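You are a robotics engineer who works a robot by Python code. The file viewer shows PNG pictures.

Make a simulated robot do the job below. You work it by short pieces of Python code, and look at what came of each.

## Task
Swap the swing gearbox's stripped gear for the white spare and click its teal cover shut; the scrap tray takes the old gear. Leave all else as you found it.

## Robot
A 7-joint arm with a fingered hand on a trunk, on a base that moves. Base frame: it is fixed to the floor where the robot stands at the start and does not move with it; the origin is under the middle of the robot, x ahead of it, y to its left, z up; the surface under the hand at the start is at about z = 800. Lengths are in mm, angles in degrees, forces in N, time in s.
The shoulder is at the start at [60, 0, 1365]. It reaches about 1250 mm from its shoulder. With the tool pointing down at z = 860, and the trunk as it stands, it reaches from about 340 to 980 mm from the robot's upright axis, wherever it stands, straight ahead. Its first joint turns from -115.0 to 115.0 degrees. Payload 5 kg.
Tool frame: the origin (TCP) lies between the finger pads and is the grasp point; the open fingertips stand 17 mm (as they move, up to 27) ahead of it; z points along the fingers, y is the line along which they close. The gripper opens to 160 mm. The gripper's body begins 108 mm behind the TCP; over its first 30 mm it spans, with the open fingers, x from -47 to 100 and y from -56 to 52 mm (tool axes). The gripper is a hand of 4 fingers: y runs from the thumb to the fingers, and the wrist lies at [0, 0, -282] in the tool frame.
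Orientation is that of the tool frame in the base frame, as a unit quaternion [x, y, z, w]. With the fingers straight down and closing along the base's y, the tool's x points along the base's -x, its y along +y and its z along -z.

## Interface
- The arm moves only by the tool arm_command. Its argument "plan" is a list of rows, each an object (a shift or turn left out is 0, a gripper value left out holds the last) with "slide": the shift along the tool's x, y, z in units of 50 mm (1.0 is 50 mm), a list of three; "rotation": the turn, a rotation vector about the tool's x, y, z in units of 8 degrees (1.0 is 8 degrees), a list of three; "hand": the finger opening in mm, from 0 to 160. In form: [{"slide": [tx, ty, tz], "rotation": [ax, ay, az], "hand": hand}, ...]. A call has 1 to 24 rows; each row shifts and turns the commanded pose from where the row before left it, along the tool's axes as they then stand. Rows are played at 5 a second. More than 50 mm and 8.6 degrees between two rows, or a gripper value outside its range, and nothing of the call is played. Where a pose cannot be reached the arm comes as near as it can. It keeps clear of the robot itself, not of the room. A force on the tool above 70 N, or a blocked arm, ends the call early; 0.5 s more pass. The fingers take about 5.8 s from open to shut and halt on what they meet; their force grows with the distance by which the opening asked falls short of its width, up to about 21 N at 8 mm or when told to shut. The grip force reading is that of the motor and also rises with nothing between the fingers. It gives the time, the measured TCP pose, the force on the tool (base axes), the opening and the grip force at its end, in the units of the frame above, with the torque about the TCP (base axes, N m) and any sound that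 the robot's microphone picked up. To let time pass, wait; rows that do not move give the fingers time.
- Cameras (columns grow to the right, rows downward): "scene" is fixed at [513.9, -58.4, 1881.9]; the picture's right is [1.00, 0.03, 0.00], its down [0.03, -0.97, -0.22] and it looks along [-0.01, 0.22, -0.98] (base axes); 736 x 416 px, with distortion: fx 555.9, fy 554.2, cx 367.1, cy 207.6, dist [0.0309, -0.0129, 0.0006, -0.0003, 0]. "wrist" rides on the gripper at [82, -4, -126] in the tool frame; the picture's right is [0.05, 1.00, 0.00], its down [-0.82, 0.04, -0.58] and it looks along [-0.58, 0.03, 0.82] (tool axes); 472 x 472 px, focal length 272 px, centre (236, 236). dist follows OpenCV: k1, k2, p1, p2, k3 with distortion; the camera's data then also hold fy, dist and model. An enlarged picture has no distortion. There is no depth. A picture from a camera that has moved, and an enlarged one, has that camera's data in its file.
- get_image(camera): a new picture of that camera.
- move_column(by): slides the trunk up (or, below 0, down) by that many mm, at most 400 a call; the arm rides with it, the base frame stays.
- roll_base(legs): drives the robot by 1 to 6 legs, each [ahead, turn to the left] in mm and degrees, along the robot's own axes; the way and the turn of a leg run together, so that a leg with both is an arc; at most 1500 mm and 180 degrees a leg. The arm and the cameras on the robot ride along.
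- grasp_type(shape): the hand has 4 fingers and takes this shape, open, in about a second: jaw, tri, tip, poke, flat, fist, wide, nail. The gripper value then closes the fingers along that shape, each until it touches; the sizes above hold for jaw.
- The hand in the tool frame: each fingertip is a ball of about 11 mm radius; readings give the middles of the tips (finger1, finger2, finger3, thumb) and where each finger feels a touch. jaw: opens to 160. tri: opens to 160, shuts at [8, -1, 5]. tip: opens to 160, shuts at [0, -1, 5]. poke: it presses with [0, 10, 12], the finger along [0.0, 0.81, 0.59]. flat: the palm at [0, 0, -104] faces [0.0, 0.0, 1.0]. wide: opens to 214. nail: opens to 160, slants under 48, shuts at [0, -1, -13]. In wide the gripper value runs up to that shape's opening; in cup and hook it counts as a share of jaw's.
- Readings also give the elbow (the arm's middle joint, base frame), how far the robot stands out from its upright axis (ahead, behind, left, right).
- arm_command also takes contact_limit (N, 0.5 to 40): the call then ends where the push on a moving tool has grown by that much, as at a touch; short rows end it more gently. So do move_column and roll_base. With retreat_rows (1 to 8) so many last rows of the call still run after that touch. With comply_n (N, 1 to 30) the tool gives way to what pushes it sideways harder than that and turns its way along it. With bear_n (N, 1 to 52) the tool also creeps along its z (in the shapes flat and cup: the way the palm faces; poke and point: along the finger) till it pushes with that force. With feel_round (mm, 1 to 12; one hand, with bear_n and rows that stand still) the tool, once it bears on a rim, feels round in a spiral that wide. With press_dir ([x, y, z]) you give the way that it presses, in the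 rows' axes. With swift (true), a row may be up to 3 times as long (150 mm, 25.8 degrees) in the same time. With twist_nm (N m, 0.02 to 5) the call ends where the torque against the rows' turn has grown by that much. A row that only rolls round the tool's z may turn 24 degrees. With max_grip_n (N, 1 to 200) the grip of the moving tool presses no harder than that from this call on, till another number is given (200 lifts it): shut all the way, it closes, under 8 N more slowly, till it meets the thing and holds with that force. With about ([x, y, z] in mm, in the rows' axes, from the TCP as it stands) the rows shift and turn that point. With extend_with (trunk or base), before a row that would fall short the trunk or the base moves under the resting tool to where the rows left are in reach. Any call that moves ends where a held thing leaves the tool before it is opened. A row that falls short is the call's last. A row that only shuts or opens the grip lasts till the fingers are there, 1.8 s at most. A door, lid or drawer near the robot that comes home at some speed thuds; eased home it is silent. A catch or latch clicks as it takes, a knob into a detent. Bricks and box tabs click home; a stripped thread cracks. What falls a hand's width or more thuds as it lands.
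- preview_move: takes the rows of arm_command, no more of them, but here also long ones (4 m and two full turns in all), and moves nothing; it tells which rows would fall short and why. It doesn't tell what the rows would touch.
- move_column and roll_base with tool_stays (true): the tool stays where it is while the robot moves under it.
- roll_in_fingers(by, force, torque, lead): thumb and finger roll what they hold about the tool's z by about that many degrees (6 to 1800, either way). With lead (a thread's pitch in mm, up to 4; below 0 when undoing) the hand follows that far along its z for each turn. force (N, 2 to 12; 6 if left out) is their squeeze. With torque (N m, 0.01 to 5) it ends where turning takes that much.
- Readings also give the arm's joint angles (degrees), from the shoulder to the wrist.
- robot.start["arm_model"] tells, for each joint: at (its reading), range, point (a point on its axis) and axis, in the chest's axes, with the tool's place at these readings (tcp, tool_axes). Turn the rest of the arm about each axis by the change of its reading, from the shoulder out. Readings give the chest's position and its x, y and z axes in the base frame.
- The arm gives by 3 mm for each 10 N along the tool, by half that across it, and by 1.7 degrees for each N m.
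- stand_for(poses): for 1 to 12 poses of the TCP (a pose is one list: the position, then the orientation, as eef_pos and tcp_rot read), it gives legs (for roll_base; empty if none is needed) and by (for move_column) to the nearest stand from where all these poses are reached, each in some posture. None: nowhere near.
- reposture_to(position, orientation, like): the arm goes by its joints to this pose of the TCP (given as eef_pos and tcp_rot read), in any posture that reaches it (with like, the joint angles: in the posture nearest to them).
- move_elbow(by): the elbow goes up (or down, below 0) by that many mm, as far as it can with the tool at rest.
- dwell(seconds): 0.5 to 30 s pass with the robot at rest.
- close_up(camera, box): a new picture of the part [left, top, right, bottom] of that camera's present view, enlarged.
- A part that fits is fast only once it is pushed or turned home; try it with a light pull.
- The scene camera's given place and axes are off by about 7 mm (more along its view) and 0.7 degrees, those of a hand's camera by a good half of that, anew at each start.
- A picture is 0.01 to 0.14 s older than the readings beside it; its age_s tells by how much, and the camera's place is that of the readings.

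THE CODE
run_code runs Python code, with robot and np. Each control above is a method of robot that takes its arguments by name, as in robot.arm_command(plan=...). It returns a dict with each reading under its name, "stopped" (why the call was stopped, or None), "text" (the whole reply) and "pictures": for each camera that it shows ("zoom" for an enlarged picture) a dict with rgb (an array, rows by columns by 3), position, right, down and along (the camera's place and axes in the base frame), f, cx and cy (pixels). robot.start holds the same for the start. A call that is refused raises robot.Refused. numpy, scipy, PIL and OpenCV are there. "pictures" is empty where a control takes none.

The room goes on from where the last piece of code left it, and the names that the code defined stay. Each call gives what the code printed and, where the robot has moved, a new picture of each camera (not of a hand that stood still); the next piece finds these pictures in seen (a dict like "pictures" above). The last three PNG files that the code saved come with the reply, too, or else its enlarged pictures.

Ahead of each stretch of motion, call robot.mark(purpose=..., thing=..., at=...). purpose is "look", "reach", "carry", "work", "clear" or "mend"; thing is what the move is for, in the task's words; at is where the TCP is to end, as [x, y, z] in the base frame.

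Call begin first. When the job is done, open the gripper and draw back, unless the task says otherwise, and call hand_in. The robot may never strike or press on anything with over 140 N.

Request:
begin()

```text
The code runs in /workdir/runs/start0.
t: 0.0
eef_pos: [653.2, -394.7, 1127.0]
tcp_rot: [0.0, 1.0, 0.001, -0.001]
force: [0.5, 0.1, -0.4]
moment: [-0.02, -0.06, 0.02]
gripper_width: 160.1
finger_force: 0.1
shape: jaw
fingertips: [[29.3, 90.7, 7.3], [0.3, 90.1, 6.0], [-30.5, 90.0, 7.4], [-0.1, -92.6, 3.4]]
joint angles: [42.1, 42.0, 11.9, 94.9, -11.3, 44.3, -115.0]
elbow: [338.6, -239.1, 1708.9]
trunk travel left (down, up): [-720.0, 270.0]
robot x, y, heading: [-2.7, 0.7, 0.0]
stands out: [720.0, 310.0, 350.0, 503.0]
chest position: [-0.1, -0.0, 1364.2]
chest axes: [[1.0, 0.0, -0.0001], [0.0, 1.0, 0.0001], [0.0001, -0.0001, 1.0]]
at 0 s; pictures: scene, wrist
```

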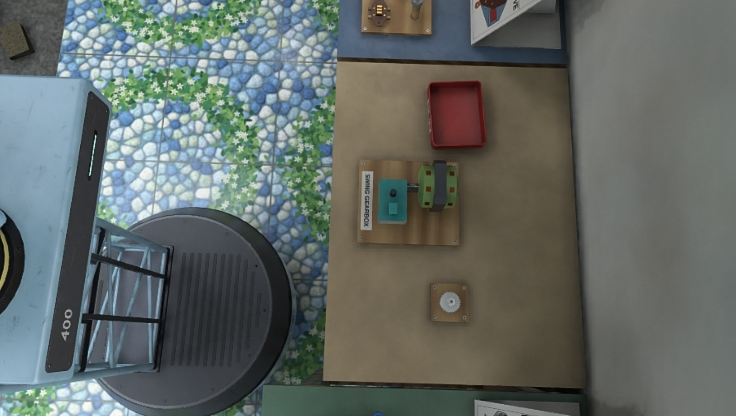

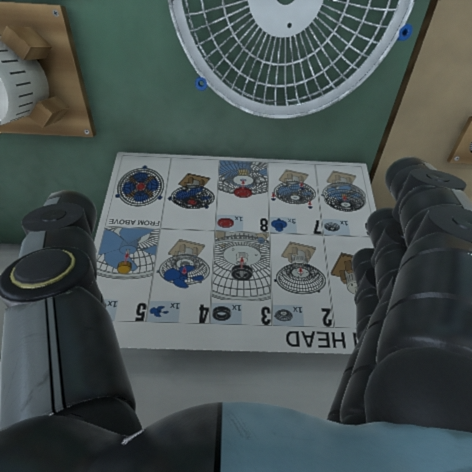

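```python
from PIL import Image
print(robot.start.keys())
print(robot.start['arm_model'])
def save(pic,name):
    Image.fromarray(np.asarray(pic['rgb']).astype(np.uint8)).save(name)
r=robot.close_up(camera='scene',box=[350,150,470,250]); z1=r['pictures']['zoom']; save(z1,'a.png'); print(r['text']); print({k:v for k,v in z1.items() if k!='rgb'}, z1['rgb'].shape)
r=robot.close_up(camera='scene',box=[415,272,485,332]); z2=r['pictures']['zoom']; save(z2,'b.png')
r=robot.close_up(camera='scene',box=[362,172,432,232]); z3=r['pictures']['zoom']; save(z3,'c.png')
```

```text
dict_keys(['stopped', 'text', 't', 'eef_pos', 'tcp_rot', 'force', 'moment', 'gripper_width', 'finger_force', 'shape', 'fingertips', 'joint angles', 'elbow', 'trunk travel left (down, up)', 'robot x, y, heading', 'stands out', 'chest position', 'chest axes', 'pictures', 'arm_model'])
{'at': [42.06, 41.97, 11.86, 94.88, -11.34, 44.33, -115.02], 'range': [[-112.0, 112.0], [-18.0, 155.0], [-147.0, 147.0], [2.0, 147.0], [-164.0, 164.0], [-115.0, 115.0], [-172.0, 172.0]], 'point': [[59.9, 0.1, -99.9], [59.9, 0.1, 0.1], [134.2, -66.9, 111.4], [337.0, -237.9, 343.0], [454.2, -302.0, 267.1], [652.7, -394.7, 43.0], [652.7, -394.7, -27.0]], 'axis': [[0.0001, -0.0001, -1.0], [0.6699, 0.7424, 0.0], [0.4964, -0.4479, 0.7436], [0.5422, 0.829, 0.1374], [0.6333, -0.2956, -0.7152], [0.423, 0.9062, -0.0001], [0.0001, -0.0001, -1.0]], 'slides': [False, False, False, False, False, False, False], 'tcp': [652.7, -394.7, -238.7], 'tool_axes': [[-1.0, 0.0001, -0.0001], [0.0001, 1.0, -0.0001], [0.0001, -0.0001, -1.0]]}
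4.15 times; it has an f, cx and cy of its own
{'position': array([ 513.9,  -58.4, 1881.9]), 'right': array([0.9995, 0.0321, 0.    ]), 'down': array([ 0.0313, -0.9749, -0.2203]), 'along': array([-0.0071,  0.2201, -0.9754]), 'f': 2306.2, 'cx': 190.1, 'cy': 239.7, 'age_s': 0.031} (416, 736, 3)
at 0 s; pictures: a.png, b.png, c.png
```

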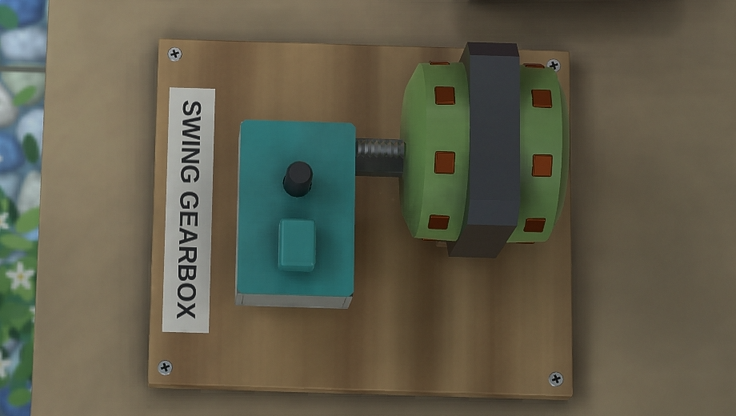

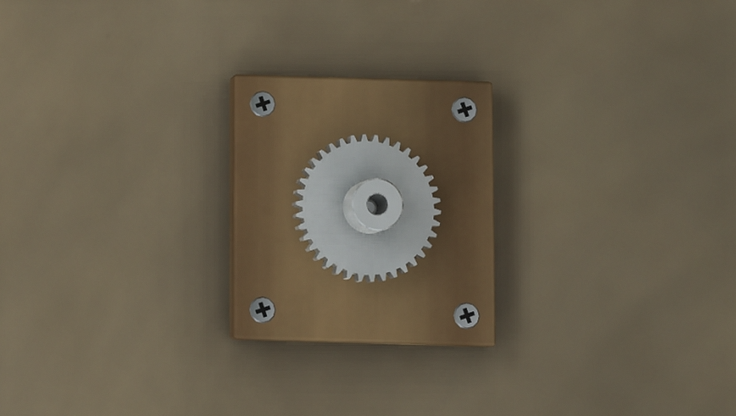

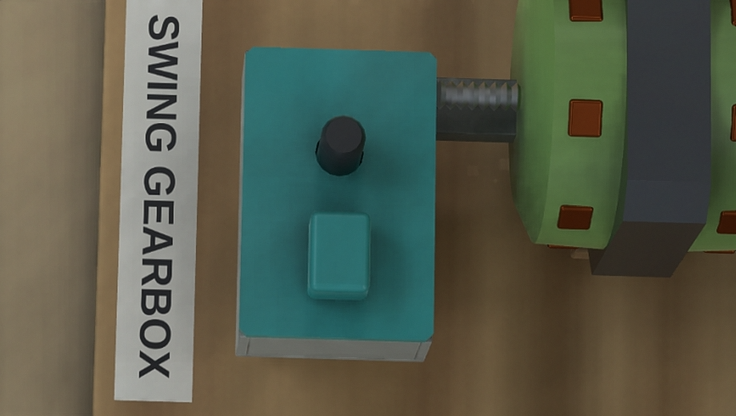

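```python
r=robot.close_up(camera='scene',box=[320,50,600,400]); z4=r['pictures']['zoom']; save(z4,'a.png')
r=robot.close_up(camera='scene',box=[410,70,510,160]); z5=r['pictures']['zoom']; save(z5,'b.png')
r=robot.close_up(camera='scene',box=[373,176,413,228]); z6=r['pictures']['zoom']; print(r['text'])
Image.fromarray(z6['rgb']).crop((200,0,560,416)).resize((900,1040),Image.LANCZOS).save('c.png')
print({k:v for k,v in robot.start['pictures']['wrist'].items() if k!='rgb'})
```

```text
7.97 times; it has an f, cx and cy of its own
{'position': array([ 571.4, -401.5, 1253.2]), 'right': array([-0.0522,  0.9987, -0.0019]), 'down': array([0.8151, 0.0437, 0.5776]), 'along': array([ 0.5769,  0.0286, -0.8163]), 'f': 271.6, 'cx': 236.0, 'cy': 236.0, 'age_s': 0.038}
at 0 s; pictures: a.png, b.png, c.png
```

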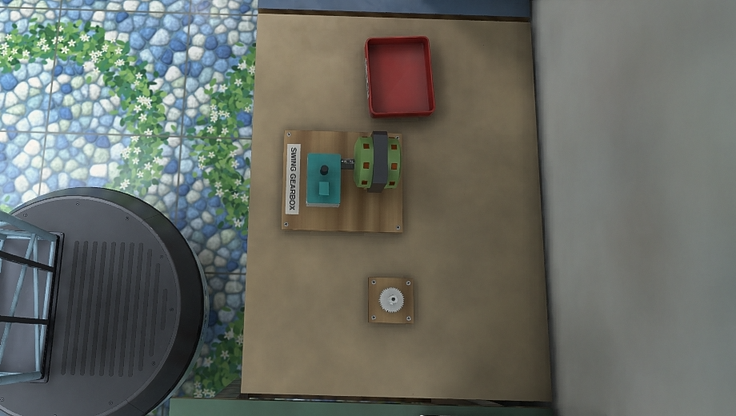

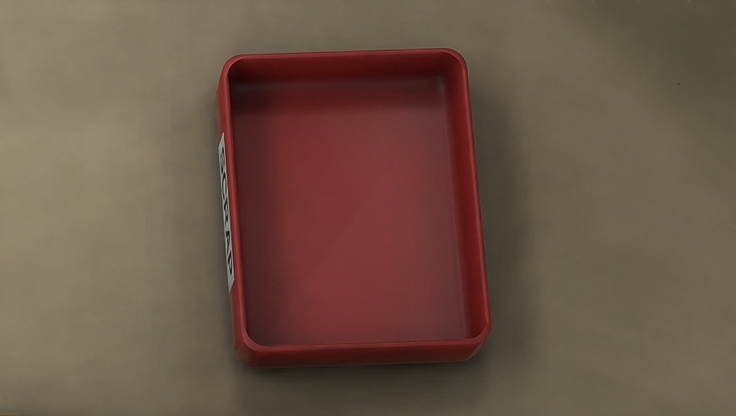

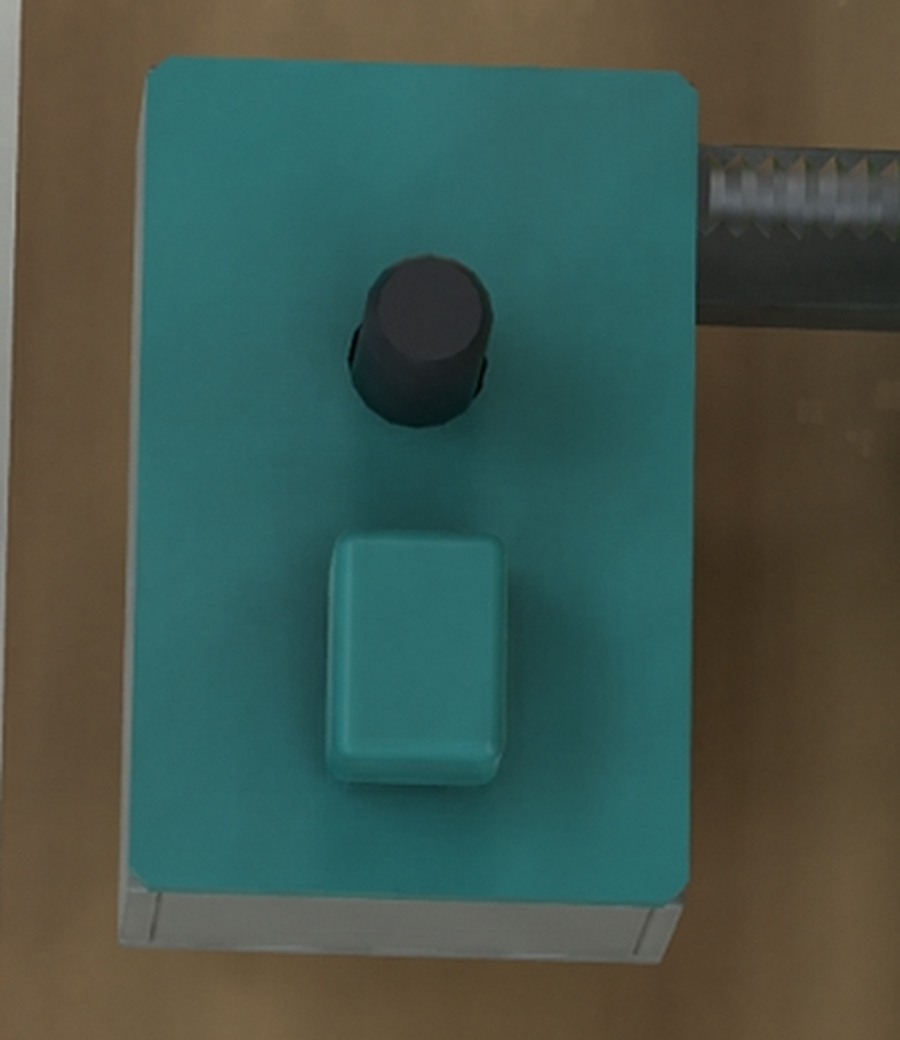

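```python
from scipy.spatial.transform import Rotation as Rot, Slerp
import cv2
def ray(p,u,v):
    d=np.array(p['along'])+np.array(p['right'])*(u-p['cx'])/p['f']+np.array(p['down'])*(v-p['cy'])/p['f']
    return np.array(p['position'],float), d/np.linalg.norm(d)
def onz(p,u,v,z):
    o,d=ray(p,u,v); return o+d*(z-o[2])/d[2]
def proj(p,X):
    d=np.array(X,float)-np.array(p['position']); a=d@np.array(p['along'])
    return np.stack([p['cx']+p['f']*(d@np.array(p['right']))/a, p['cy']+p['f']*(d@np.array(p['down']))/a],-1)
def tri(obs):
    A=np.zeros((3,3));b=np.zeros(3)
    for p,u,v in obs:
        o,d=ray(p,u,v);M=np.eye(3)-np.outer(d,d);A+=M;b+=M@o
    X=np.linalg.solve(A,b)
    return X,[np.round(proj(p,X)-[u,v],1) for p,u,v in obs]
np.set_printoptions(precision=2,suppress=True,linewidth=160)
for n,uv in dict(c1=(245,47),c2=(437,52),c3=(434,341),c4=(239,336)).items(): print(n,onz(z3,*uv,845))
print('block',onz(z3,340,250,862),'pin',onz(z3,343,134,875), onz(z3,340,153,845))
print('spare',onz(z2,377,204,840),onz(z2,368,207,820),onz(z2,295,207,820),onz(z2,441,207,820))
print('tray',onz(z5,352,205,805))
for uv in [(175,54),(553,65),(556,379),(165,368)]: print('screw',onz(z1,*uv,812))
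print('motor',onz(z1,402,160,850),onz(z1,570,160,850),onz(z1,490,45,880),onz(z1,490,255,830))
state={'r':robot.start}
def pose():
    r=state['r']; return np.array(r['eef_pos'],float), Rot.from_quat(r['tcp_rot'])
def Rdown(yaw):
    return Rot.from_euler('z',yaw,degrees=True)*Rot.from_quat([0,1,0,0])
def rows_between(p0,R0,pts,hand=None):
    rows=[];p,R=np.array(p0,float),R0
    for it in pts:
        p1,R1=np.array(it[0],float),it[1]
        row={'slide':list(map(float,R.inv().apply(p1-p)/50)),'rotation':list(map(float,(R.inv()*R1).as_rotvec(degrees=True)/8))}
        if len(it)>2 and it[2] is not None: row['hand']=float(it[2])
        rows.append(row);p,R=p1,R1
    return rows
p0,R0=pose()
for yaw in (90,-90,0):
    print(yaw, robot.preview_move(plan=rows_between(p0,R0,[([555,150,980],Rdown(yaw)),([555,165,860],Rdown(yaw)),([555,165,930],Rdown(yaw)),([670,0,900],Rdown(yaw)),([670,0,830],Rdown(yaw))]))['text'])
```

```text
c1 [528.   233.59 845.  ]
c2 [581.7  233.86 845.  ]
c3 [582.21 151.45 845.  ]
c4 [528.6  151.13 845.  ]
block [555.14 172.41 862.  ] pin [554.72 201.62 875.  ] [555.22 203.89 845.  ]
spare [667.57   3.51 840.  ] [668.07   3.81 820.  ] [648.2    3.18 820.  ] [687.93   4.45 820.  ]
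tray [683.91 388.   805.  ]
screw [495.84 274.96 812.  ]
screw [678.85 275.28 812.  ]
screw [679.87 121.56 812.  ]
screw [496.31 120.9  812.  ]
motor [603.1  215.35 850.  ] [680.73 217.84 850.  ] [639.8  262.63 880.  ] [646.44 176.14 830.  ]
90 every row is in reach
fingertips at the last pose, as now bent (base frame): [[580.0, -31.0, 822.0], [580.0, -1.0, 822.0], [580.0, 29.0, 822.0], [762.0, -1.0, 825.0]]
-90 every row is in reach
fingertips at the last pose, as now bent (base frame): [[760.0, 29.0, 822.0], [760.0, -1.0, 822.0], [760.0, -31.0, 822.0], [578.0, -1.0, 825.0]]
0 every row is in reach
fingertips at the last pose, as now bent (base frame): [[640.0, 89.0, 822.0], [670.0, 89.0, 822.0], [700.0, 89.0, 822.0], [670.0, -93.0, 825.0]]
at 0 s; pictures: scene, wrist
```

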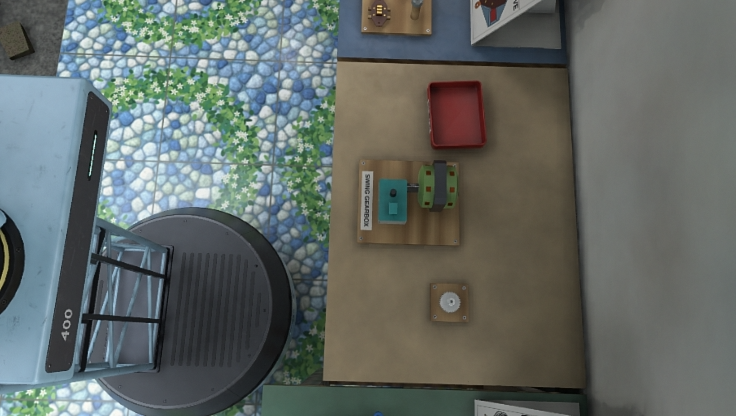

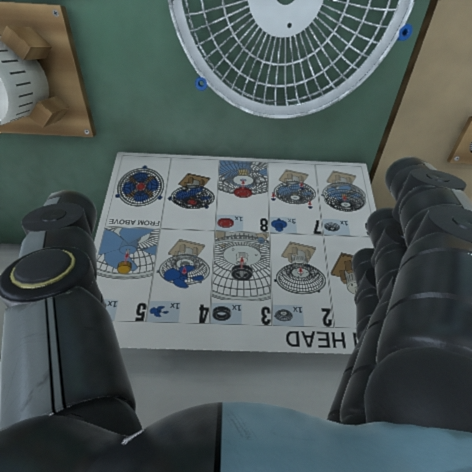

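```python
def upd(r,show=True):
    state['r']=r
    if show: print(r['text'])
    return r
def line(p0,R0,p1,R1,step=40,ang=7,ease=True,h0=None,h1=None,n=None):
    p0=np.array(p0,float);p1=np.array(p1,float)
    d=np.linalg.norm(p1-p0);a=np.degrees((R0.inv()*R1).magnitude())
    if n is None: n=max(1,int(np.ceil(max(d/step,a/ang)))+(1 if ease else 0))
    w=np.ones(n)
    if ease and n>=3: w[0]=w[-1]=0.5
    s=np.cumsum(w)/w.sum(); s[-1]=1
    sl=Slerp([0,1],Rot.concatenate([R0,R1]))
    return [(p0+(p1-p0)*t, sl(t), None if h1 is None else (h1 if h0 is None else h0+(h1-h0)*t)) for t in s]
def go(p1,R1=None,hand=None,step=40,ang=7,ease=True,show=True,n=None,**kw):
    p0,R0=pose()
    if R1 is None: R1=R0
    pts=line(p0,R0,p1,R1,step,ang,ease,None,hand,n)
    return upd(robot.arm_command(plan=rows_between(p0,R0,pts),**kw),show)
robot.mark(purpose='reach',thing='teal cover',at=[555,172,862])
upd(robot.grasp_type(shape='tip'))
r=go([590,-40,1020],Rdown(62),hand=100)
w1=r['pictures']['wrist']
```

```text
t: 0.9
eef_pos: [653.2, -394.7, 1127.0]
tcp_rot: [0.0, 1.0, 0.001, -0.001]
force: [0.1, -0.5, 0.4]
moment: [-0.02, 0.0, 0.02]
gripper_width: 160.1
finger_force: 0.0
shape: tip
fingertips: [[29.5, 121.7, -13.4], [0.3, 90.1, 6.0], [-30.3, 121.8, -12.8], [0.3, -94.1, 4.4]]
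joint angles: [42.1, 42.0, 11.9, 94.9, -11.3, 44.3, -115.0]
elbow: [338.6, -239.1, 1708.9]
trunk travel left (down, up): [-720.0, 270.0]
robot x, y, heading: [-2.7, 0.7, 0.0]
stands out: [720.0, 310.0, 350.0, 503.0]
chest position: [-0.1, -0.1, 1364.2]
chest axes: [[1.0, 0.0, -0.0001], [0.0, 1.0, 0.0001], [0.0001, -0.0001, 1.0]]
t: 3.7
eef_pos: [589.1, -42.6, 1017.5]
tcp_rot: [-0.515, 0.857, -0.003, 0.0]
force: [1.0, 1.3, 0.1]
moment: [-0.1, 0.01, 0.0]
gripper_width: 98.4
finger_force: 0.0
shape: tip
fingertips: [[30.4, 125.1, -14.6], [-0.3, 60.1, 6.2], [-30.4, 125.7, -15.2], [-0.4, -62.6, 3.3]]
joint angles: [18.9, 40.5, 17.1, 123.1, -33.6, 20.7, -126.0]
elbow: [398.1, -103.4, 1716.9]
joints allow a turn about the tool's z of: [360.0, -80.0]
trunk travel left (down, up): [-720.0, 270.0]
robot x, y, heading: [-2.7, 0.7, 0.0]
stands out: [682.0, 310.0, 350.0, 350.0]
chest position: [-0.2, 0.2, 1363.7]
chest axes: [[1.0, -0.0001, 0.0], [0.0001, 1.0, -0.0001], [0.0, 0.0001, 1.0]]
Traceback (most recent call last):
  File "code4", line 23, in <module>
    w1=r['pictures']['wrist']
       ~~~~~~~~~~~~~^^^^^^^^^
KeyError: 'wrist'
at 4 s; pictures: scene, wrist
```

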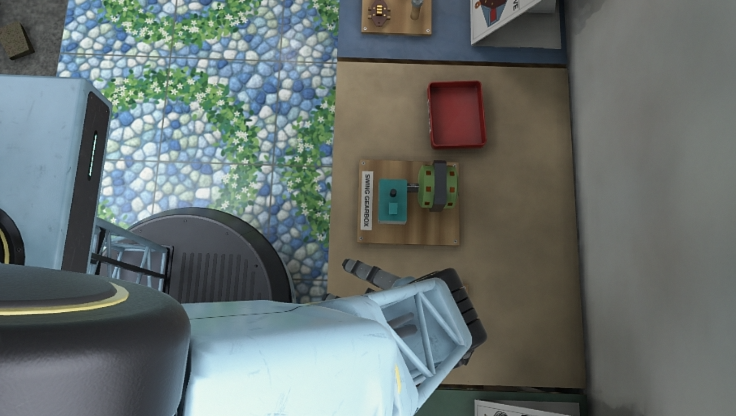

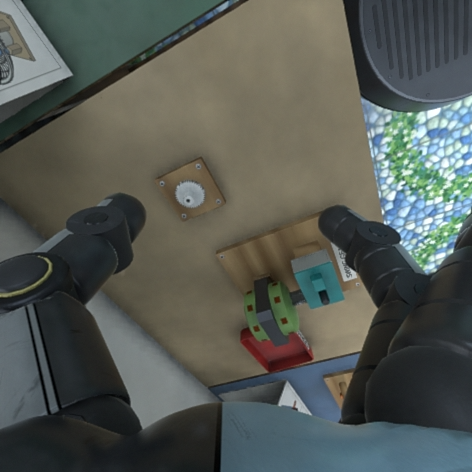

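```python
w1=seen['wrist']
def zoom(cam,box,name=None,scale=2):
    r=robot.close_up(camera=cam,box=[float(b) for b in box]); p=r['pictures']['zoom']
    p=dict(p)
    if scale!=1:
        p['rgb']=cv2.resize(np.asarray(p['rgb']),None,fx=scale,fy=scale,interpolation=cv2.INTER_CUBIC)
        p['f']*=scale;p['cx']*=scale;p['cy']*=scale
    if name: save(p,name)
    return p
wa=zoom('wrist',[150,148,232,230],'a.png')
wb=zoom('wrist',[275,238,355,318],'b.png')
wc=zoom('wrist',[205,200,385,380],'c.png')
for p in (w1,wa,wb,wc): print({k:v for k,v in p.items() if k!='rgb'})
r=robot.get_image(camera='wrist'); print(r.keys(), r['text'])
```

```text
{'position': array([ 554.4, -116.5, 1145.3]), 'right': array([-0.91,  0.42, -0.  ]), 'down': array([0.34, 0.74, 0.57]), 'along': array([ 0.25,  0.52, -0.82]), 'f': 271.6, 'cx': 236.0, 'cy': 236.0, 'age_s': 0.019}
{'position': array([ 554.4, -116.5, 1145.3]), 'right': array([-0.91,  0.42, -0.  ]), 'down': array([0.34, 0.74, 0.57]), 'along': array([ 0.25,  0.52, -0.82]), 'f': 3126.4, 'cx': 990.0, 'cy': 1013.0, 'age_s': 0.019}
{'position': array([ 554.4, -116.5, 1145.3]), 'right': array([-0.91,  0.42, -0.  ]), 'down': array([0.34, 0.74, 0.57]), 'along': array([ 0.25,  0.52, -0.82]), 'f': 3204.6, 'cx': -460.2, 'cy': -23.6, 'age_s': 0.019}
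{'position': array([ 554.4, -116.5, 1145.3]), 'right': array([-0.91,  0.42, -0.  ]), 'down': array([0.34, 0.74, 0.57]), 'along': array([ 0.25,  0.52, -0.82]), 'f': 1424.2, 'cx': 162.6, 'cy': 188.8, 'age_s': 0.019}
dict_keys(['stopped', 'text', 'taken', 'pictures']) taken
at 4 s; pictures: a.png, b.png, c.png
```

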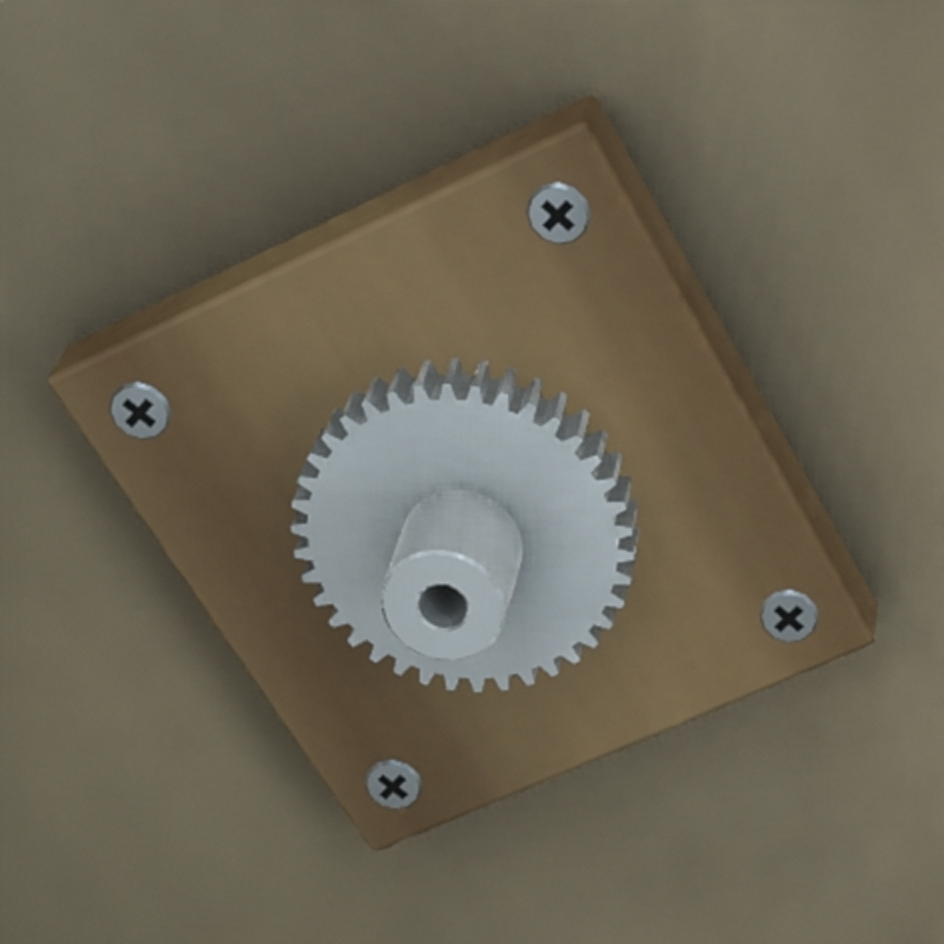

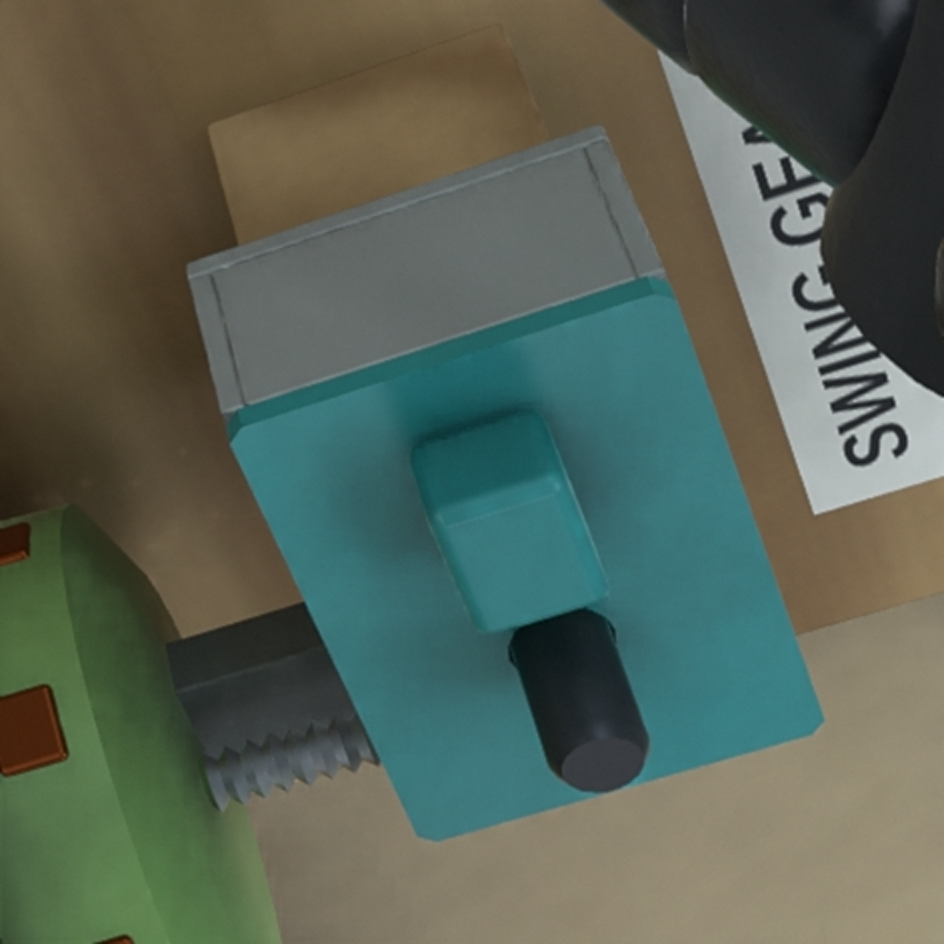

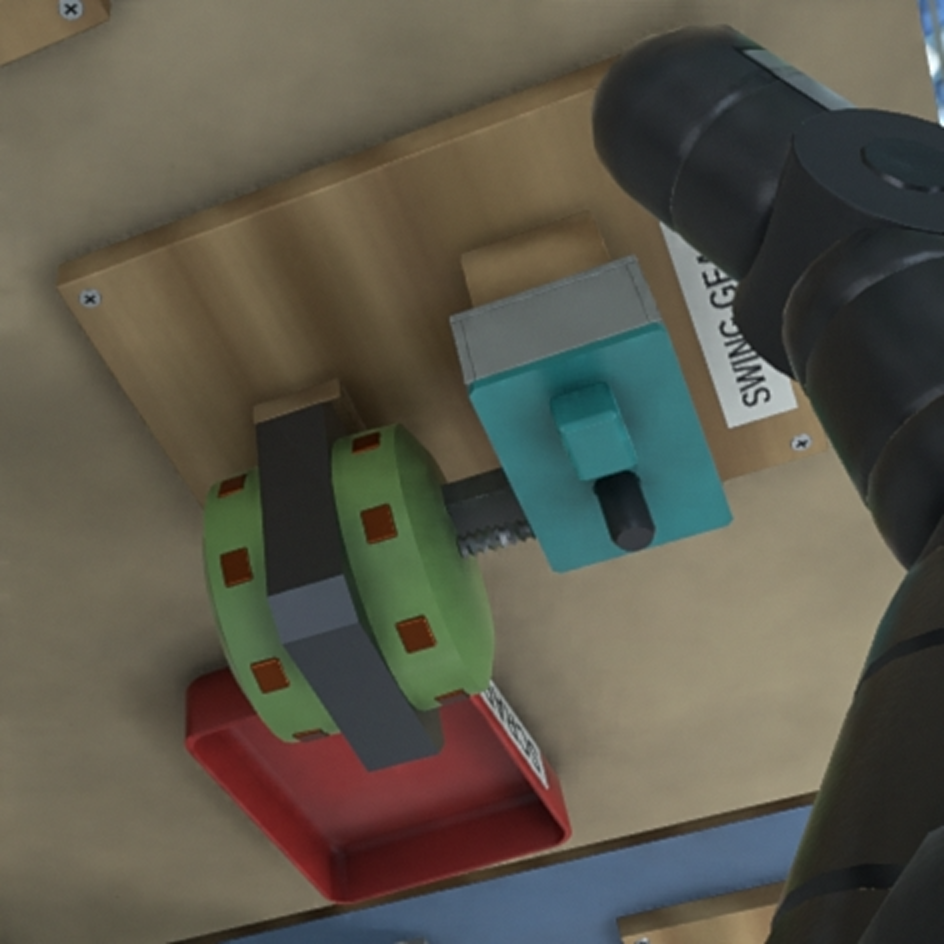

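```python
poses={'w1':pose()}
O={
'sp_s1':[(z2,262,104),(wa,789,616)],'sp_s2':[(z2,464,110),(wa,393,784)],'sp_s3':[(z2,466.5,316),(wa,140,411)],'sp_s4':[(z2,262,309.5),(wa,558,214)],
'sp_top':[(z2,377,204),(wa,443,606)],'sp_disc':[(z2,369,206),(wa,461,538)],
'cv1':[(z3,245,47),(wb,828,730)],'cv2':[(z3,437,52),(wb,423,845)],'cv3':[(z3,434,341),(wb,226,432)],'cv4':[(z3,239,336),(wb,672,289)],
'pin':[(z3,343.5,134),(wb,602,765)],'blk':[(z3,340,250),(wb,522,560)],
'b_s1':[(z1,175,54),(wc,800,442)],'b_s3':[(z1,556,379),(wc,90,298)],
'mot_sq':[(z1,445,162),(wc,415,634)],'mot_sq2':[(z1,542,165),(wc,269,675)],
'box_b4':[(z3,235,355),(wb,602,127)],'box_b3':[(z3,424,361),(wb,188,264)],
}
for k,o in O.items(): print(k,*tri(o))
```

```text
sp_s1 [643.09  27.93 826.56] [array([17.5,  9.3]), array([46.3, -0.7])]
sp_s2 [696.33  27.51 828.57] [array([12.7, 10.6]), array([36.9,  6.1])]
sp_s3 [693.9  -27.46 837.29] [array([8.1, 9.9]), array([30.2, 10.7])]
sp_s4 [640.97 -27.73 838.37] [array([14.1, 10.9]), array([45.1,  6.6])]
sp_top [669.08   0.16 852.88] [array([12.9, 10.7]), array([40.9,  6.7])]
sp_disc [669.58   0.44 836.19] [array([13.4, 11. ]), array([41.1,  6.7])]
cv1 [533.85 226.11 873.26] [array([22.9, -0.7]), array([ 49.4, -17.9])]
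cv2 [585.6  225.19 874.53] [array([21.4,  2.2]), array([ 45. , -12.4])]
cv3 [585.86 144.6  876.49] [array([21.4,  2.8]), array([ 49.2, -14. ])]
cv4 [534.31 145.75 874.42] [array([22.9, -1. ]), array([ 53.5, -22.3])]
pin [560.16 197.1  892.6 ] [array([22.6,  0.9]), array([ 50.6, -16.1])]
blk [560.08 166.81 886.87] [array([22.3,  0.9]), array([ 51.3, -17.1])]
b_s1 [502.32 277.06 808.32] [array([13.4, -1.3]), array([19.5, -8.2])]
b_s3 [683.34 117.84 821.03] [array([10.5,  5.2]), array([18.1, -0.7])]
mot_sq [623.19 200.69 900.43] [array([12.6,  2.7]), array([20.6, -4.1])]
mot_sq2 [665.38 199.81 901.5 ] [array([12.,  4.]), array([19.8, -2.6])]
box_b4 [534.01 146.51 844.32] [array([23.1, -1.1]), array([ 51.5, -22.3])]
box_b3 [585.33 144.94 846.83] [array([21.4,  2.7]), array([ 47.3, -14.1])]
at 4 s; pictures: none, as the robot has not moved
```

```python
robot.mark(purpose='reach',thing='teal cover',at=[557,140,955])
r=go([557,140,955],Rdown(90),hand=56)
poses['w2']=pose()
w2=robot.get_image(camera='wrist')['pictures']['wrist']
print({k:v for k,v in w2.items() if k!='rgb'})
```

```text
t: 5.4
eef_pos: [556.1, 142.5, 957.2]
tcp_rot: [-0.706, 0.708, -0.001, -0.002]
force: [1.0, -1.1, -0.2]
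moment: [0.01, 0.0, 0.01]
gripper_width: 55.1
finger_force: 0.1
shape: tip
fingertips: [[29.8, 124.5, -14.9], [0.2, 36.2, 5.7], [-30.4, 124.1, -15.7], [0.1, -42.1, 4.3]]
joint angles: [-3.9, 47.0, 14.1, 123.2, -44.2, 15.0, -123.0]
elbow: [451.8, 34.4, 1676.9]
joints allow a turn about the tool's z of: [360.0, -70.0]
trunk travel left (down, up): [-720.0, 270.0]
robot x, y, heading: [-2.7, 0.7, 0.0]
stands out: [646.0, 310.0, 350.0, 350.0]
chest position: [1.2, -0.8, 1366.0]
chest axes: [[1.0, -0.0001, -0.0001], [0.0001, 1.0, -0.0001], [0.0001, 0.0001, 1.0]]
{'position': array([ 560.8,   62. , 1083.1]), 'right': array([-1.  , -0.05,  0.  ]), 'down': array([-0.04,  0.82,  0.57]), 'along': array([-0.03,  0.57, -0.82]), 'f': 271.6, 'cx': 236.0, 'cy': 236.0, 'age_s': 0.025}
at 5 s; pictures: scene, wrist
```

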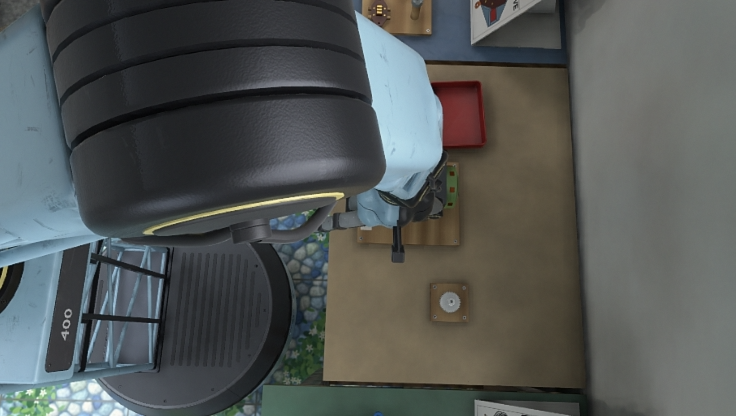

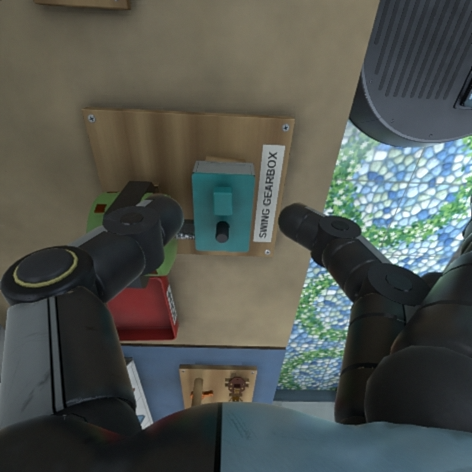

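```python
w2a=zoom('wrist',[170,150,278,258],'a.png')
w2b=zoom('wrist',[75,70,335,330],'b.png')
w2c=zoom('wrist',[130,120,330,320],'c.png')
```

```text
at 5 s; pictures: a.png, b.png, c.png
```

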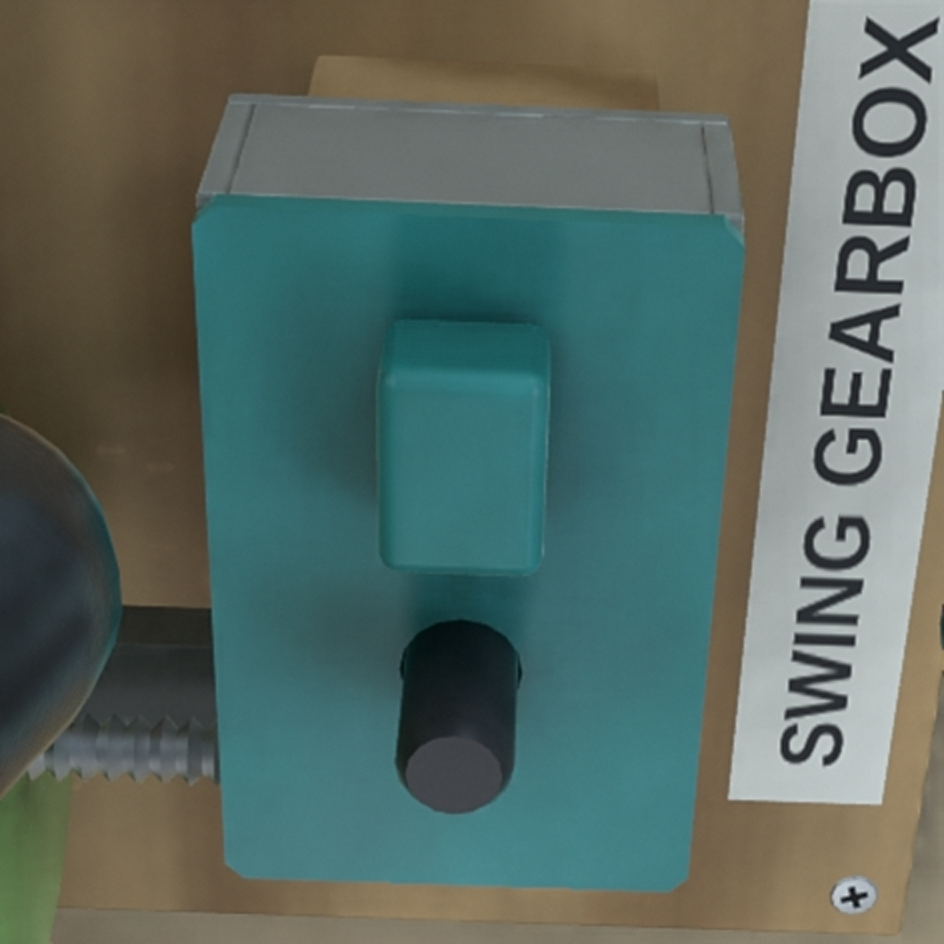

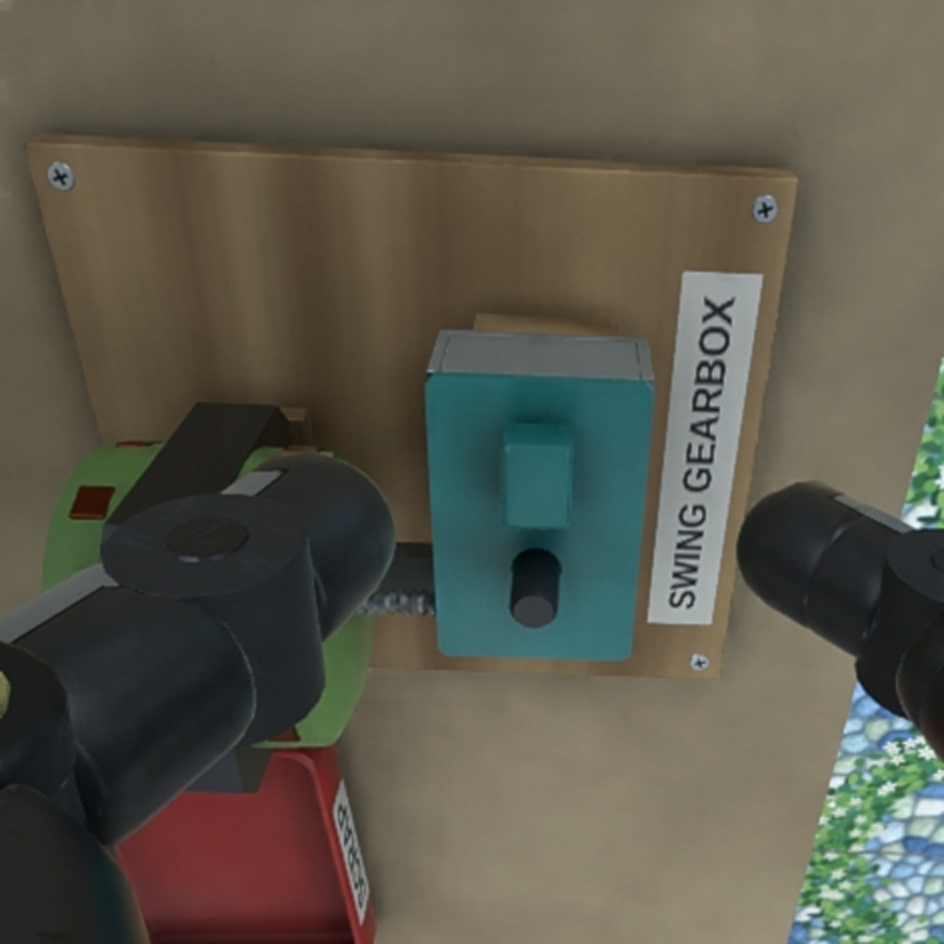

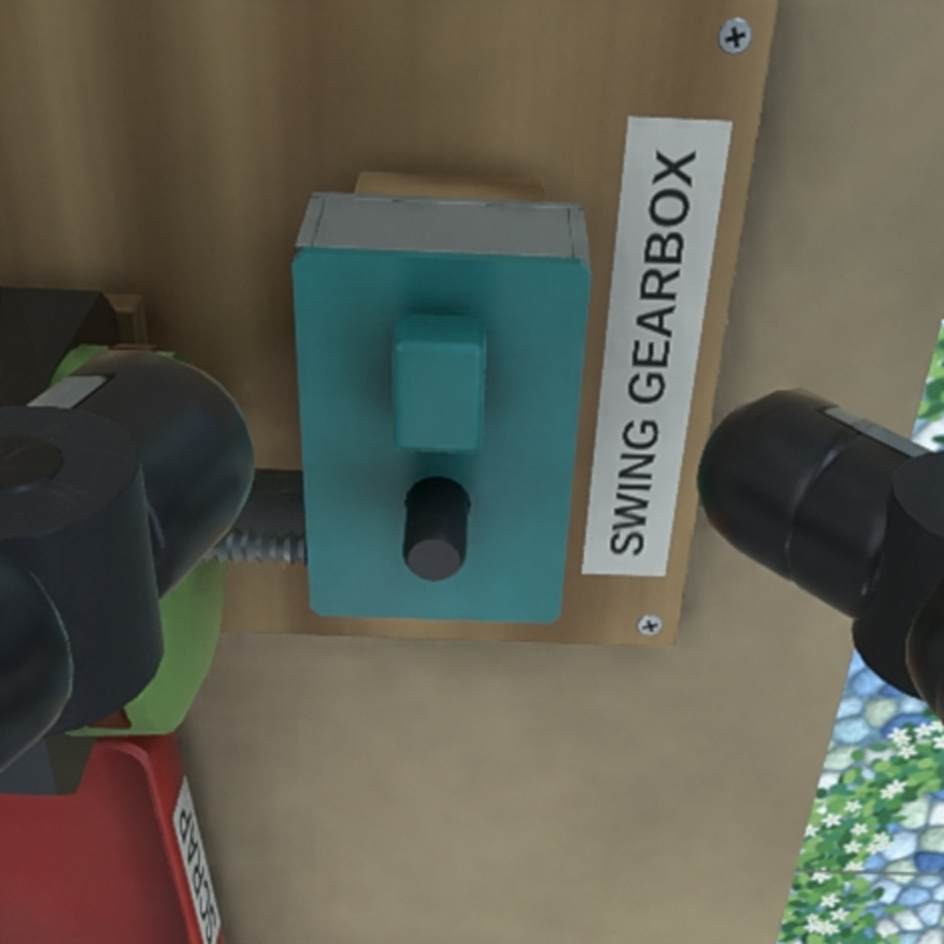

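```python
from scipy.optimize import least_squares
O={
'sp_s1':[(z2,262,104),(wa,789,616)],'sp_s2':[(z2,464,110),(wa,393,784)],'sp_s3':[(z2,466.5,316),(wa,140,411)],'sp_s4':[(z2,262,309.5),(wa,558,214)],
'sp_top':[(z2,377,204),(wa,443,606)],'sp_disc':[(z2,369,206),(wa,461,538)],
'cv1':[(z6,259.6,22),(wb,827,731),(w2a,688,892)],'cv2':[(z6,479.2,28.8),(wb,422,845),(w2a,225,878)],'cv3':[(z6,475.6,360.8),(wb,224,431),(w2a,191,207)],'cv4':[(z6,252,354.4),(wb,672,289),(w2a,745,229)],
'pin':[(z6,372,122.8),(wb,602,765),(w2a,453,775)],'blk':[(z6,368,257),(wb,522,560),(w2a,464,478)],
'b_s1':[(z1,175,54),(wc,800,442),(w2a,853,895)],'b_s3':[(z1,556,379),(wc,90,298),(w2b,61,176)],'b_s4':[(z1,165,368),(w2b,765,208)],
'mot_sq':[(z1,445,162),(wc,415,634)],'mot_sq2':[(z1,542,165),(wc,269,675)],
'box_b4':[(z3,235,355),(wb,602,127),(w2a,726,116)],'box_b3':[(z3,424,361),(wb,188,264),(w2a,229,94)],
}
def is_scene(p): return p['position'][2]>1800
def axes(p):
    M=np.stack([p['right'],p['down'],p['along']],1).astype(float)
    U,S,Vt=np.linalg.svd(M); return U@Vt
CAL={'s':np.zeros(6),'w':np.zeros(6)}
def corr(p,c=None):
    if c is None: c=CAL['s' if is_scene(p) else 'w']
    M=axes(p); M2=M@Rot.from_rotvec(c[3:6],degrees=True).as_matrix()
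    q=dict(p); q['position']=np.array(p['position'])+M@c[:3]; q['right'],q['down'],q['along']=M2.T
    return q
LEVEL=[['sp_s1','sp_s2','sp_s3','sp_s4'],['cv1','cv2','cv3','cv4'],['b_s1','b_s3','b_s4'],['box_b4','box_b3']]
FIX=[]  # (pic,X,u,v,sigma_mm)
def BA(show=True):
    names=list(O); X0=np.array([tri([(corr(p),u,v) for p,u,v in O[n]])[0] for n in names])
    views=sorted({tuple(p['position']) for n in names for p,u,v in O[n] if not is_scene(p)})
    pics={id(p):p for n in names for p,u,v in O[n]}
    def res(x):
        cs,cw=x[:6],x[6:12]; dv=x[12:12+6*len(views)].reshape(-1,6); X=x[12+6*len(views):].reshape(-1,3); out=[]
        cp={i:(corr(p,cs) if is_scene(p) else corr(p,cw+dv[views.index(tuple(p['position']))])) for i,p in pics.items()}
        for n,Xi in zip(names,X):
            for p,u,v in O[n]:
                out+=list((proj(cp[id(p)],Xi)-[u,v])/(1.2 if is_scene(p) else 2.0))
        for p,Xk,u,v,s in FIX:
            q=corr(p,cw); out+=list((proj(q,Xk)-[u,v])/(s*p['f']/153))
        out+=list(cs/[5,5,8,.5,.5,.5])+list(cw/[2.5,2.5,4,.3,.3,.3])+list((dv/[.25,.25,.25,.06,.06,.06]).ravel())
        for L in LEVEL:
            z=np.array([X[names.index(n)][2] for n in L if n in names]); out+=list((z-z.mean())/0.2)
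        return np.array(out)
    s=least_squares(res,np.r_[CAL['s'],CAL['w'],np.zeros(6*len(views)),X0.ravel()])
    CAL['s'],CAL['w']=s.x[:6],s.x[6:12]
    P=dict(zip(names,s.x[12+6*len(views):].reshape(-1,3)))
    cov=np.linalg.inv(s.jac.T@s.jac); sd=np.sqrt(np.diag(cov))
    if show:
        print('cost',s.cost,len(s.fun),CAL,sd[6:12]); print(s.x[12:12+6*len(views)].reshape(-1,6))
        for i,n in enumerate(names): print(n,P[n],sd[12+6*len(views)+3*i:][:3],[np.round(proj(corr(p),P[n])-[u,v],1) for p,u,v in O[n]])
    return P
P=BA()
def overlay_balls(p,ps,tips,name,rad=(11,12)):
    im=np.ascontiguousarray(p['rgb']).copy(); im=np.clip(im.astype(float)*1.8,0,255).astype(np.uint8)
    for q,col in ((p,(255,0,0)),(corr(p),(0,255,0))):
        for t,r_ in zip(tips,rad):
            X=ps[0]+ps[1].apply(t); d=X-q['position']; d/=np.linalg.norm(d); a=np.cross(d,[0,0,1]);a/=np.linalg.norm(a);b=np.cross(d,a)
            pts=proj(q,np.array([X+r_*(a*np.cos(t_)+b*np.sin(t_)) for t_ in np.linspace(0,6.283,60)]))
            cv2.polylines(im,[pts.round().astype(np.int32)],True,col,1); print(proj(q,X))
    Image.fromarray(im).save(name)
overlay_balls(w2c,poses['w2'],[[0.2,36.2,5.7],[0.1,-42.1,4.3]],'a.png')
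```

```text
cost 6.9933093572877665 133 {'s': array([-0.15, -2.21, -1.58, -0.02,  0.66, -0.19]), 'w': array([-0.29, -0.99, -0.95, -0.15,  0.04, -0.03])} [2.   2.01 3.   0.16 0.18 0.22]
[[ 0.01 -0.03  0.03  0.   -0.   -0.02]
 [-0.01  0.02 -0.03 -0.01  0.    0.02]]
sp_s1 [653.58  34.09 807.55] [2.56 2.11 4.11] [array([0.2, 0.1]), array([ 0. , -0.4])]
sp_s2 [709.75  34.3  807.54] [2.87 2.29 4.11] [array([-0.1,  0.2]), array([-0.1,  0. ])]
sp_s3 [710.07 -21.76 807.56] [2.87 2.22 4.11] [array([-0.3, -0.4]), array([-0.8, -0.4])]
sp_s4 [653.95 -21.96 807.56] [2.57 2.03 4.11] [array([ 0.3, -0.1]), array([-0.1, -0.5])]
sp_top [681.96   6.37 830.  ] [2.7  2.14 4.09] [array([0.1, 0.1]), array([-0.1, -0.3])]
sp_disc [682.81   6.78 811.57] [2.73 2.17 4.2 ] [array([0.5, 0.3]), array([ 0.4, -0.2])]
cv1 [539.56 228.65 872.14] [2.1  2.3  3.79] [array([-0.3,  0.1]), array([ 1.2, -2.2]), array([-1.7,  1.2])]
cv2 [591.75 228.87 872.1 ] [2.32 2.43 3.79] [array([0.1, 0.1]), array([-0.4,  0.1]), array([0.8, 0.1])]
cv3 [592.16 148.75 872.07] [2.23 2.09 3.78] [array([-0.4, -0.5]), array([1. , 0.7]), array([-0.5, -1.1])]
cv4 [540.03 148.54 872.17] [2.   1.96 3.78] [array([-0.3, -1. ]), array([-0.8, -1.5]), array([ 0.5, -0. ])]
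pin [565.9  200.14 890.58] [2.15 2.24 3.76] [array([0.2, 0.3]), array([ 0.1, -1.7]), array([0.1, 1.5])]
blk [565.77 169.63 884.64] [2.12 2.11 3.78] [array([-0.8,  0.2]), array([ 0.4, -1.3]), array([-1.1,  1. ])]
b_s1 [508.3  278.55 808.57] [2.14 2.6  4.04] [array([0.4, 0. ]), array([ 0.2, -0.3]), array([0.3, 0.7])]
b_s3 [693.53 124.77 808.58] [2.79 2.41 4.04] [array([0. , 0.2]), array([-0. , -0.7]), array([0.1, 0.7])]
b_s4 [508.74 123.75 808.57] [1.96 1.89 4.04] [array([ 0.1, -0.1]), array([0.3, 0.2])]
mot_sq [629.82 205.57 896.6 ] [2.47 2.48 3.85] [array([0.1, 0. ]), array([ 0.2, -0.4])]
mot_sq2 [672.99 205.69 896.58] [2.68 2.6  3.87] [array([0.4, 0.1]), array([ 0.9, -0.4])]
box_b4 [540.02 148.67 842.5 ] [2.02 1.99 3.88] [array([ 0.9, -0. ]), array([-1. , -1.7]), array([1.7, 1.5])]
box_b3 [591.84 148.7  842.45] [2.25 2.13 3.88] [array([-0.5,  0.4]), array([-1.5,  0.4]), array([1.3, 0.6])]
[801.77 478.45]
[147.22 457.78]
[801.58 483.76]
[151.01 463.02]
at 5 s; pictures: a.png
```

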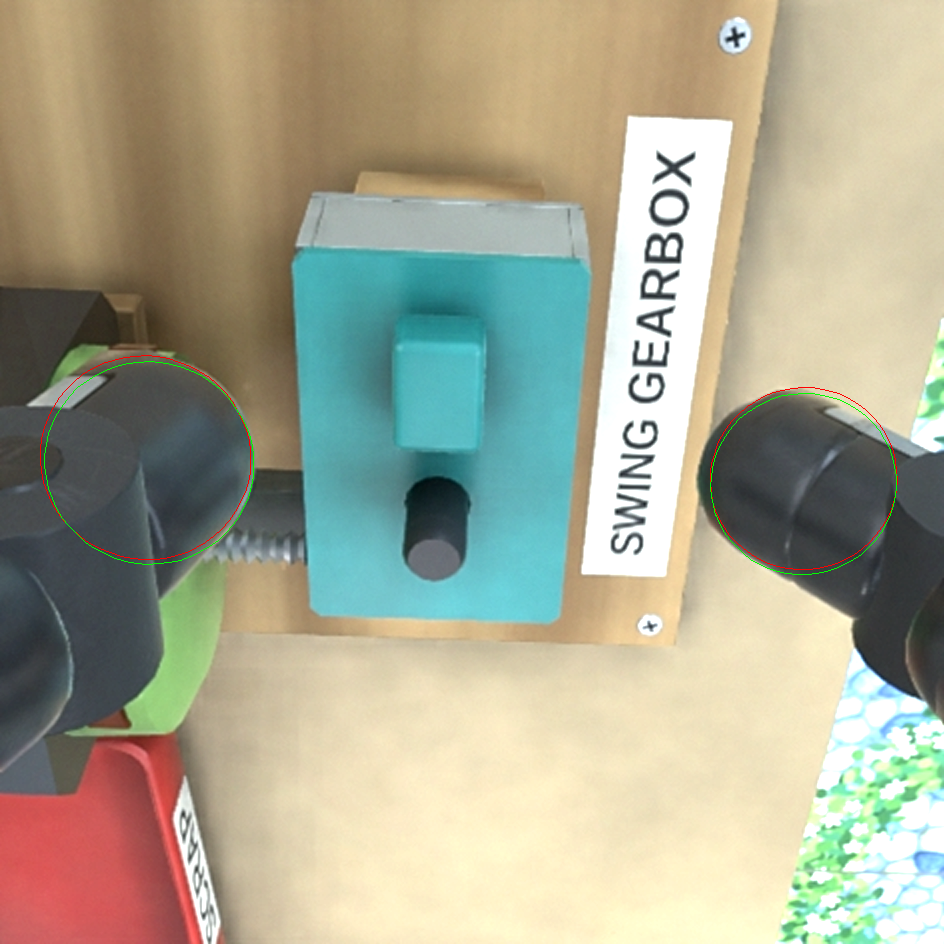

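```python
def onplane(p,u,v,ax,val):
    o,d=ray(p,u,v); return o+d*(val-o[ax])/d[ax]
c2=corr(w2a);c1=corr(wb)
a=onz(c2,465,321,872.1);b=onz(c1,473,423,872.1);print(a,b, onz(corr(z6),200+415/2.5,786/2.5,872.1))
print(onplane(c2,465,385,1,a[1]),onplane(c1,497,507,1,a[1]))
print(tri([(c2,462,575),(c1,543,618),(corr(z6),200+420/2.5,533/2.5)]))
def box_edges(c,s):
    c=np.array(c,float);s=np.array(s)/2;E=[]
    for ax in range(3):
        o=[i for i in range(3) if i!=ax]
        for i in(-1,1):
            for j in(-1,1):
                a=np.zeros(3);a[o[0]]=i;a[o[1]]=j;b=a.copy();a[ax]=-1;b[ax]=1;E.append(np.array([c+a*s,c+b*s]))
    return E
def circ(c,r,n=60): return np.array([[c[0]+r*np.cos(t),c[1]+r*np.sin(t),c[2]] for t in np.linspace(0,2*np.pi,n)])
def draw(p,lines,name,gain=1.4):
    im=np.clip(np.asarray(p['rgb']).astype(float)*gain,0,255).astype(np.uint8).copy(); q=corr(p)
    for L in lines: cv2.polylines(im,[(proj(q,np.array(L))*16).round().astype(np.int32)],False,(255,0,0),1,cv2.LINE_AA,4)
    Image.fromarray(im).save(name)
L=box_edges([565.8,169.6,872.1+7],[14,20,14])
draw(w2a,L,'a.png');draw(wb,L,'b.png')
```

```text
[566.23 159.23 872.1 ] [565.71 159.43 872.1 ] [566.45 158.77 872.1 ]
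[565.76 159.23 885.77] [566.16 159.23 885.74]
(array([565.83, 180.13, 884.65]), [array([-2. , -0.8]), array([ 2.7, -0.5]), array([ 0.5, -0.1])])
at 5 s; pictures: a.png, b.png
```

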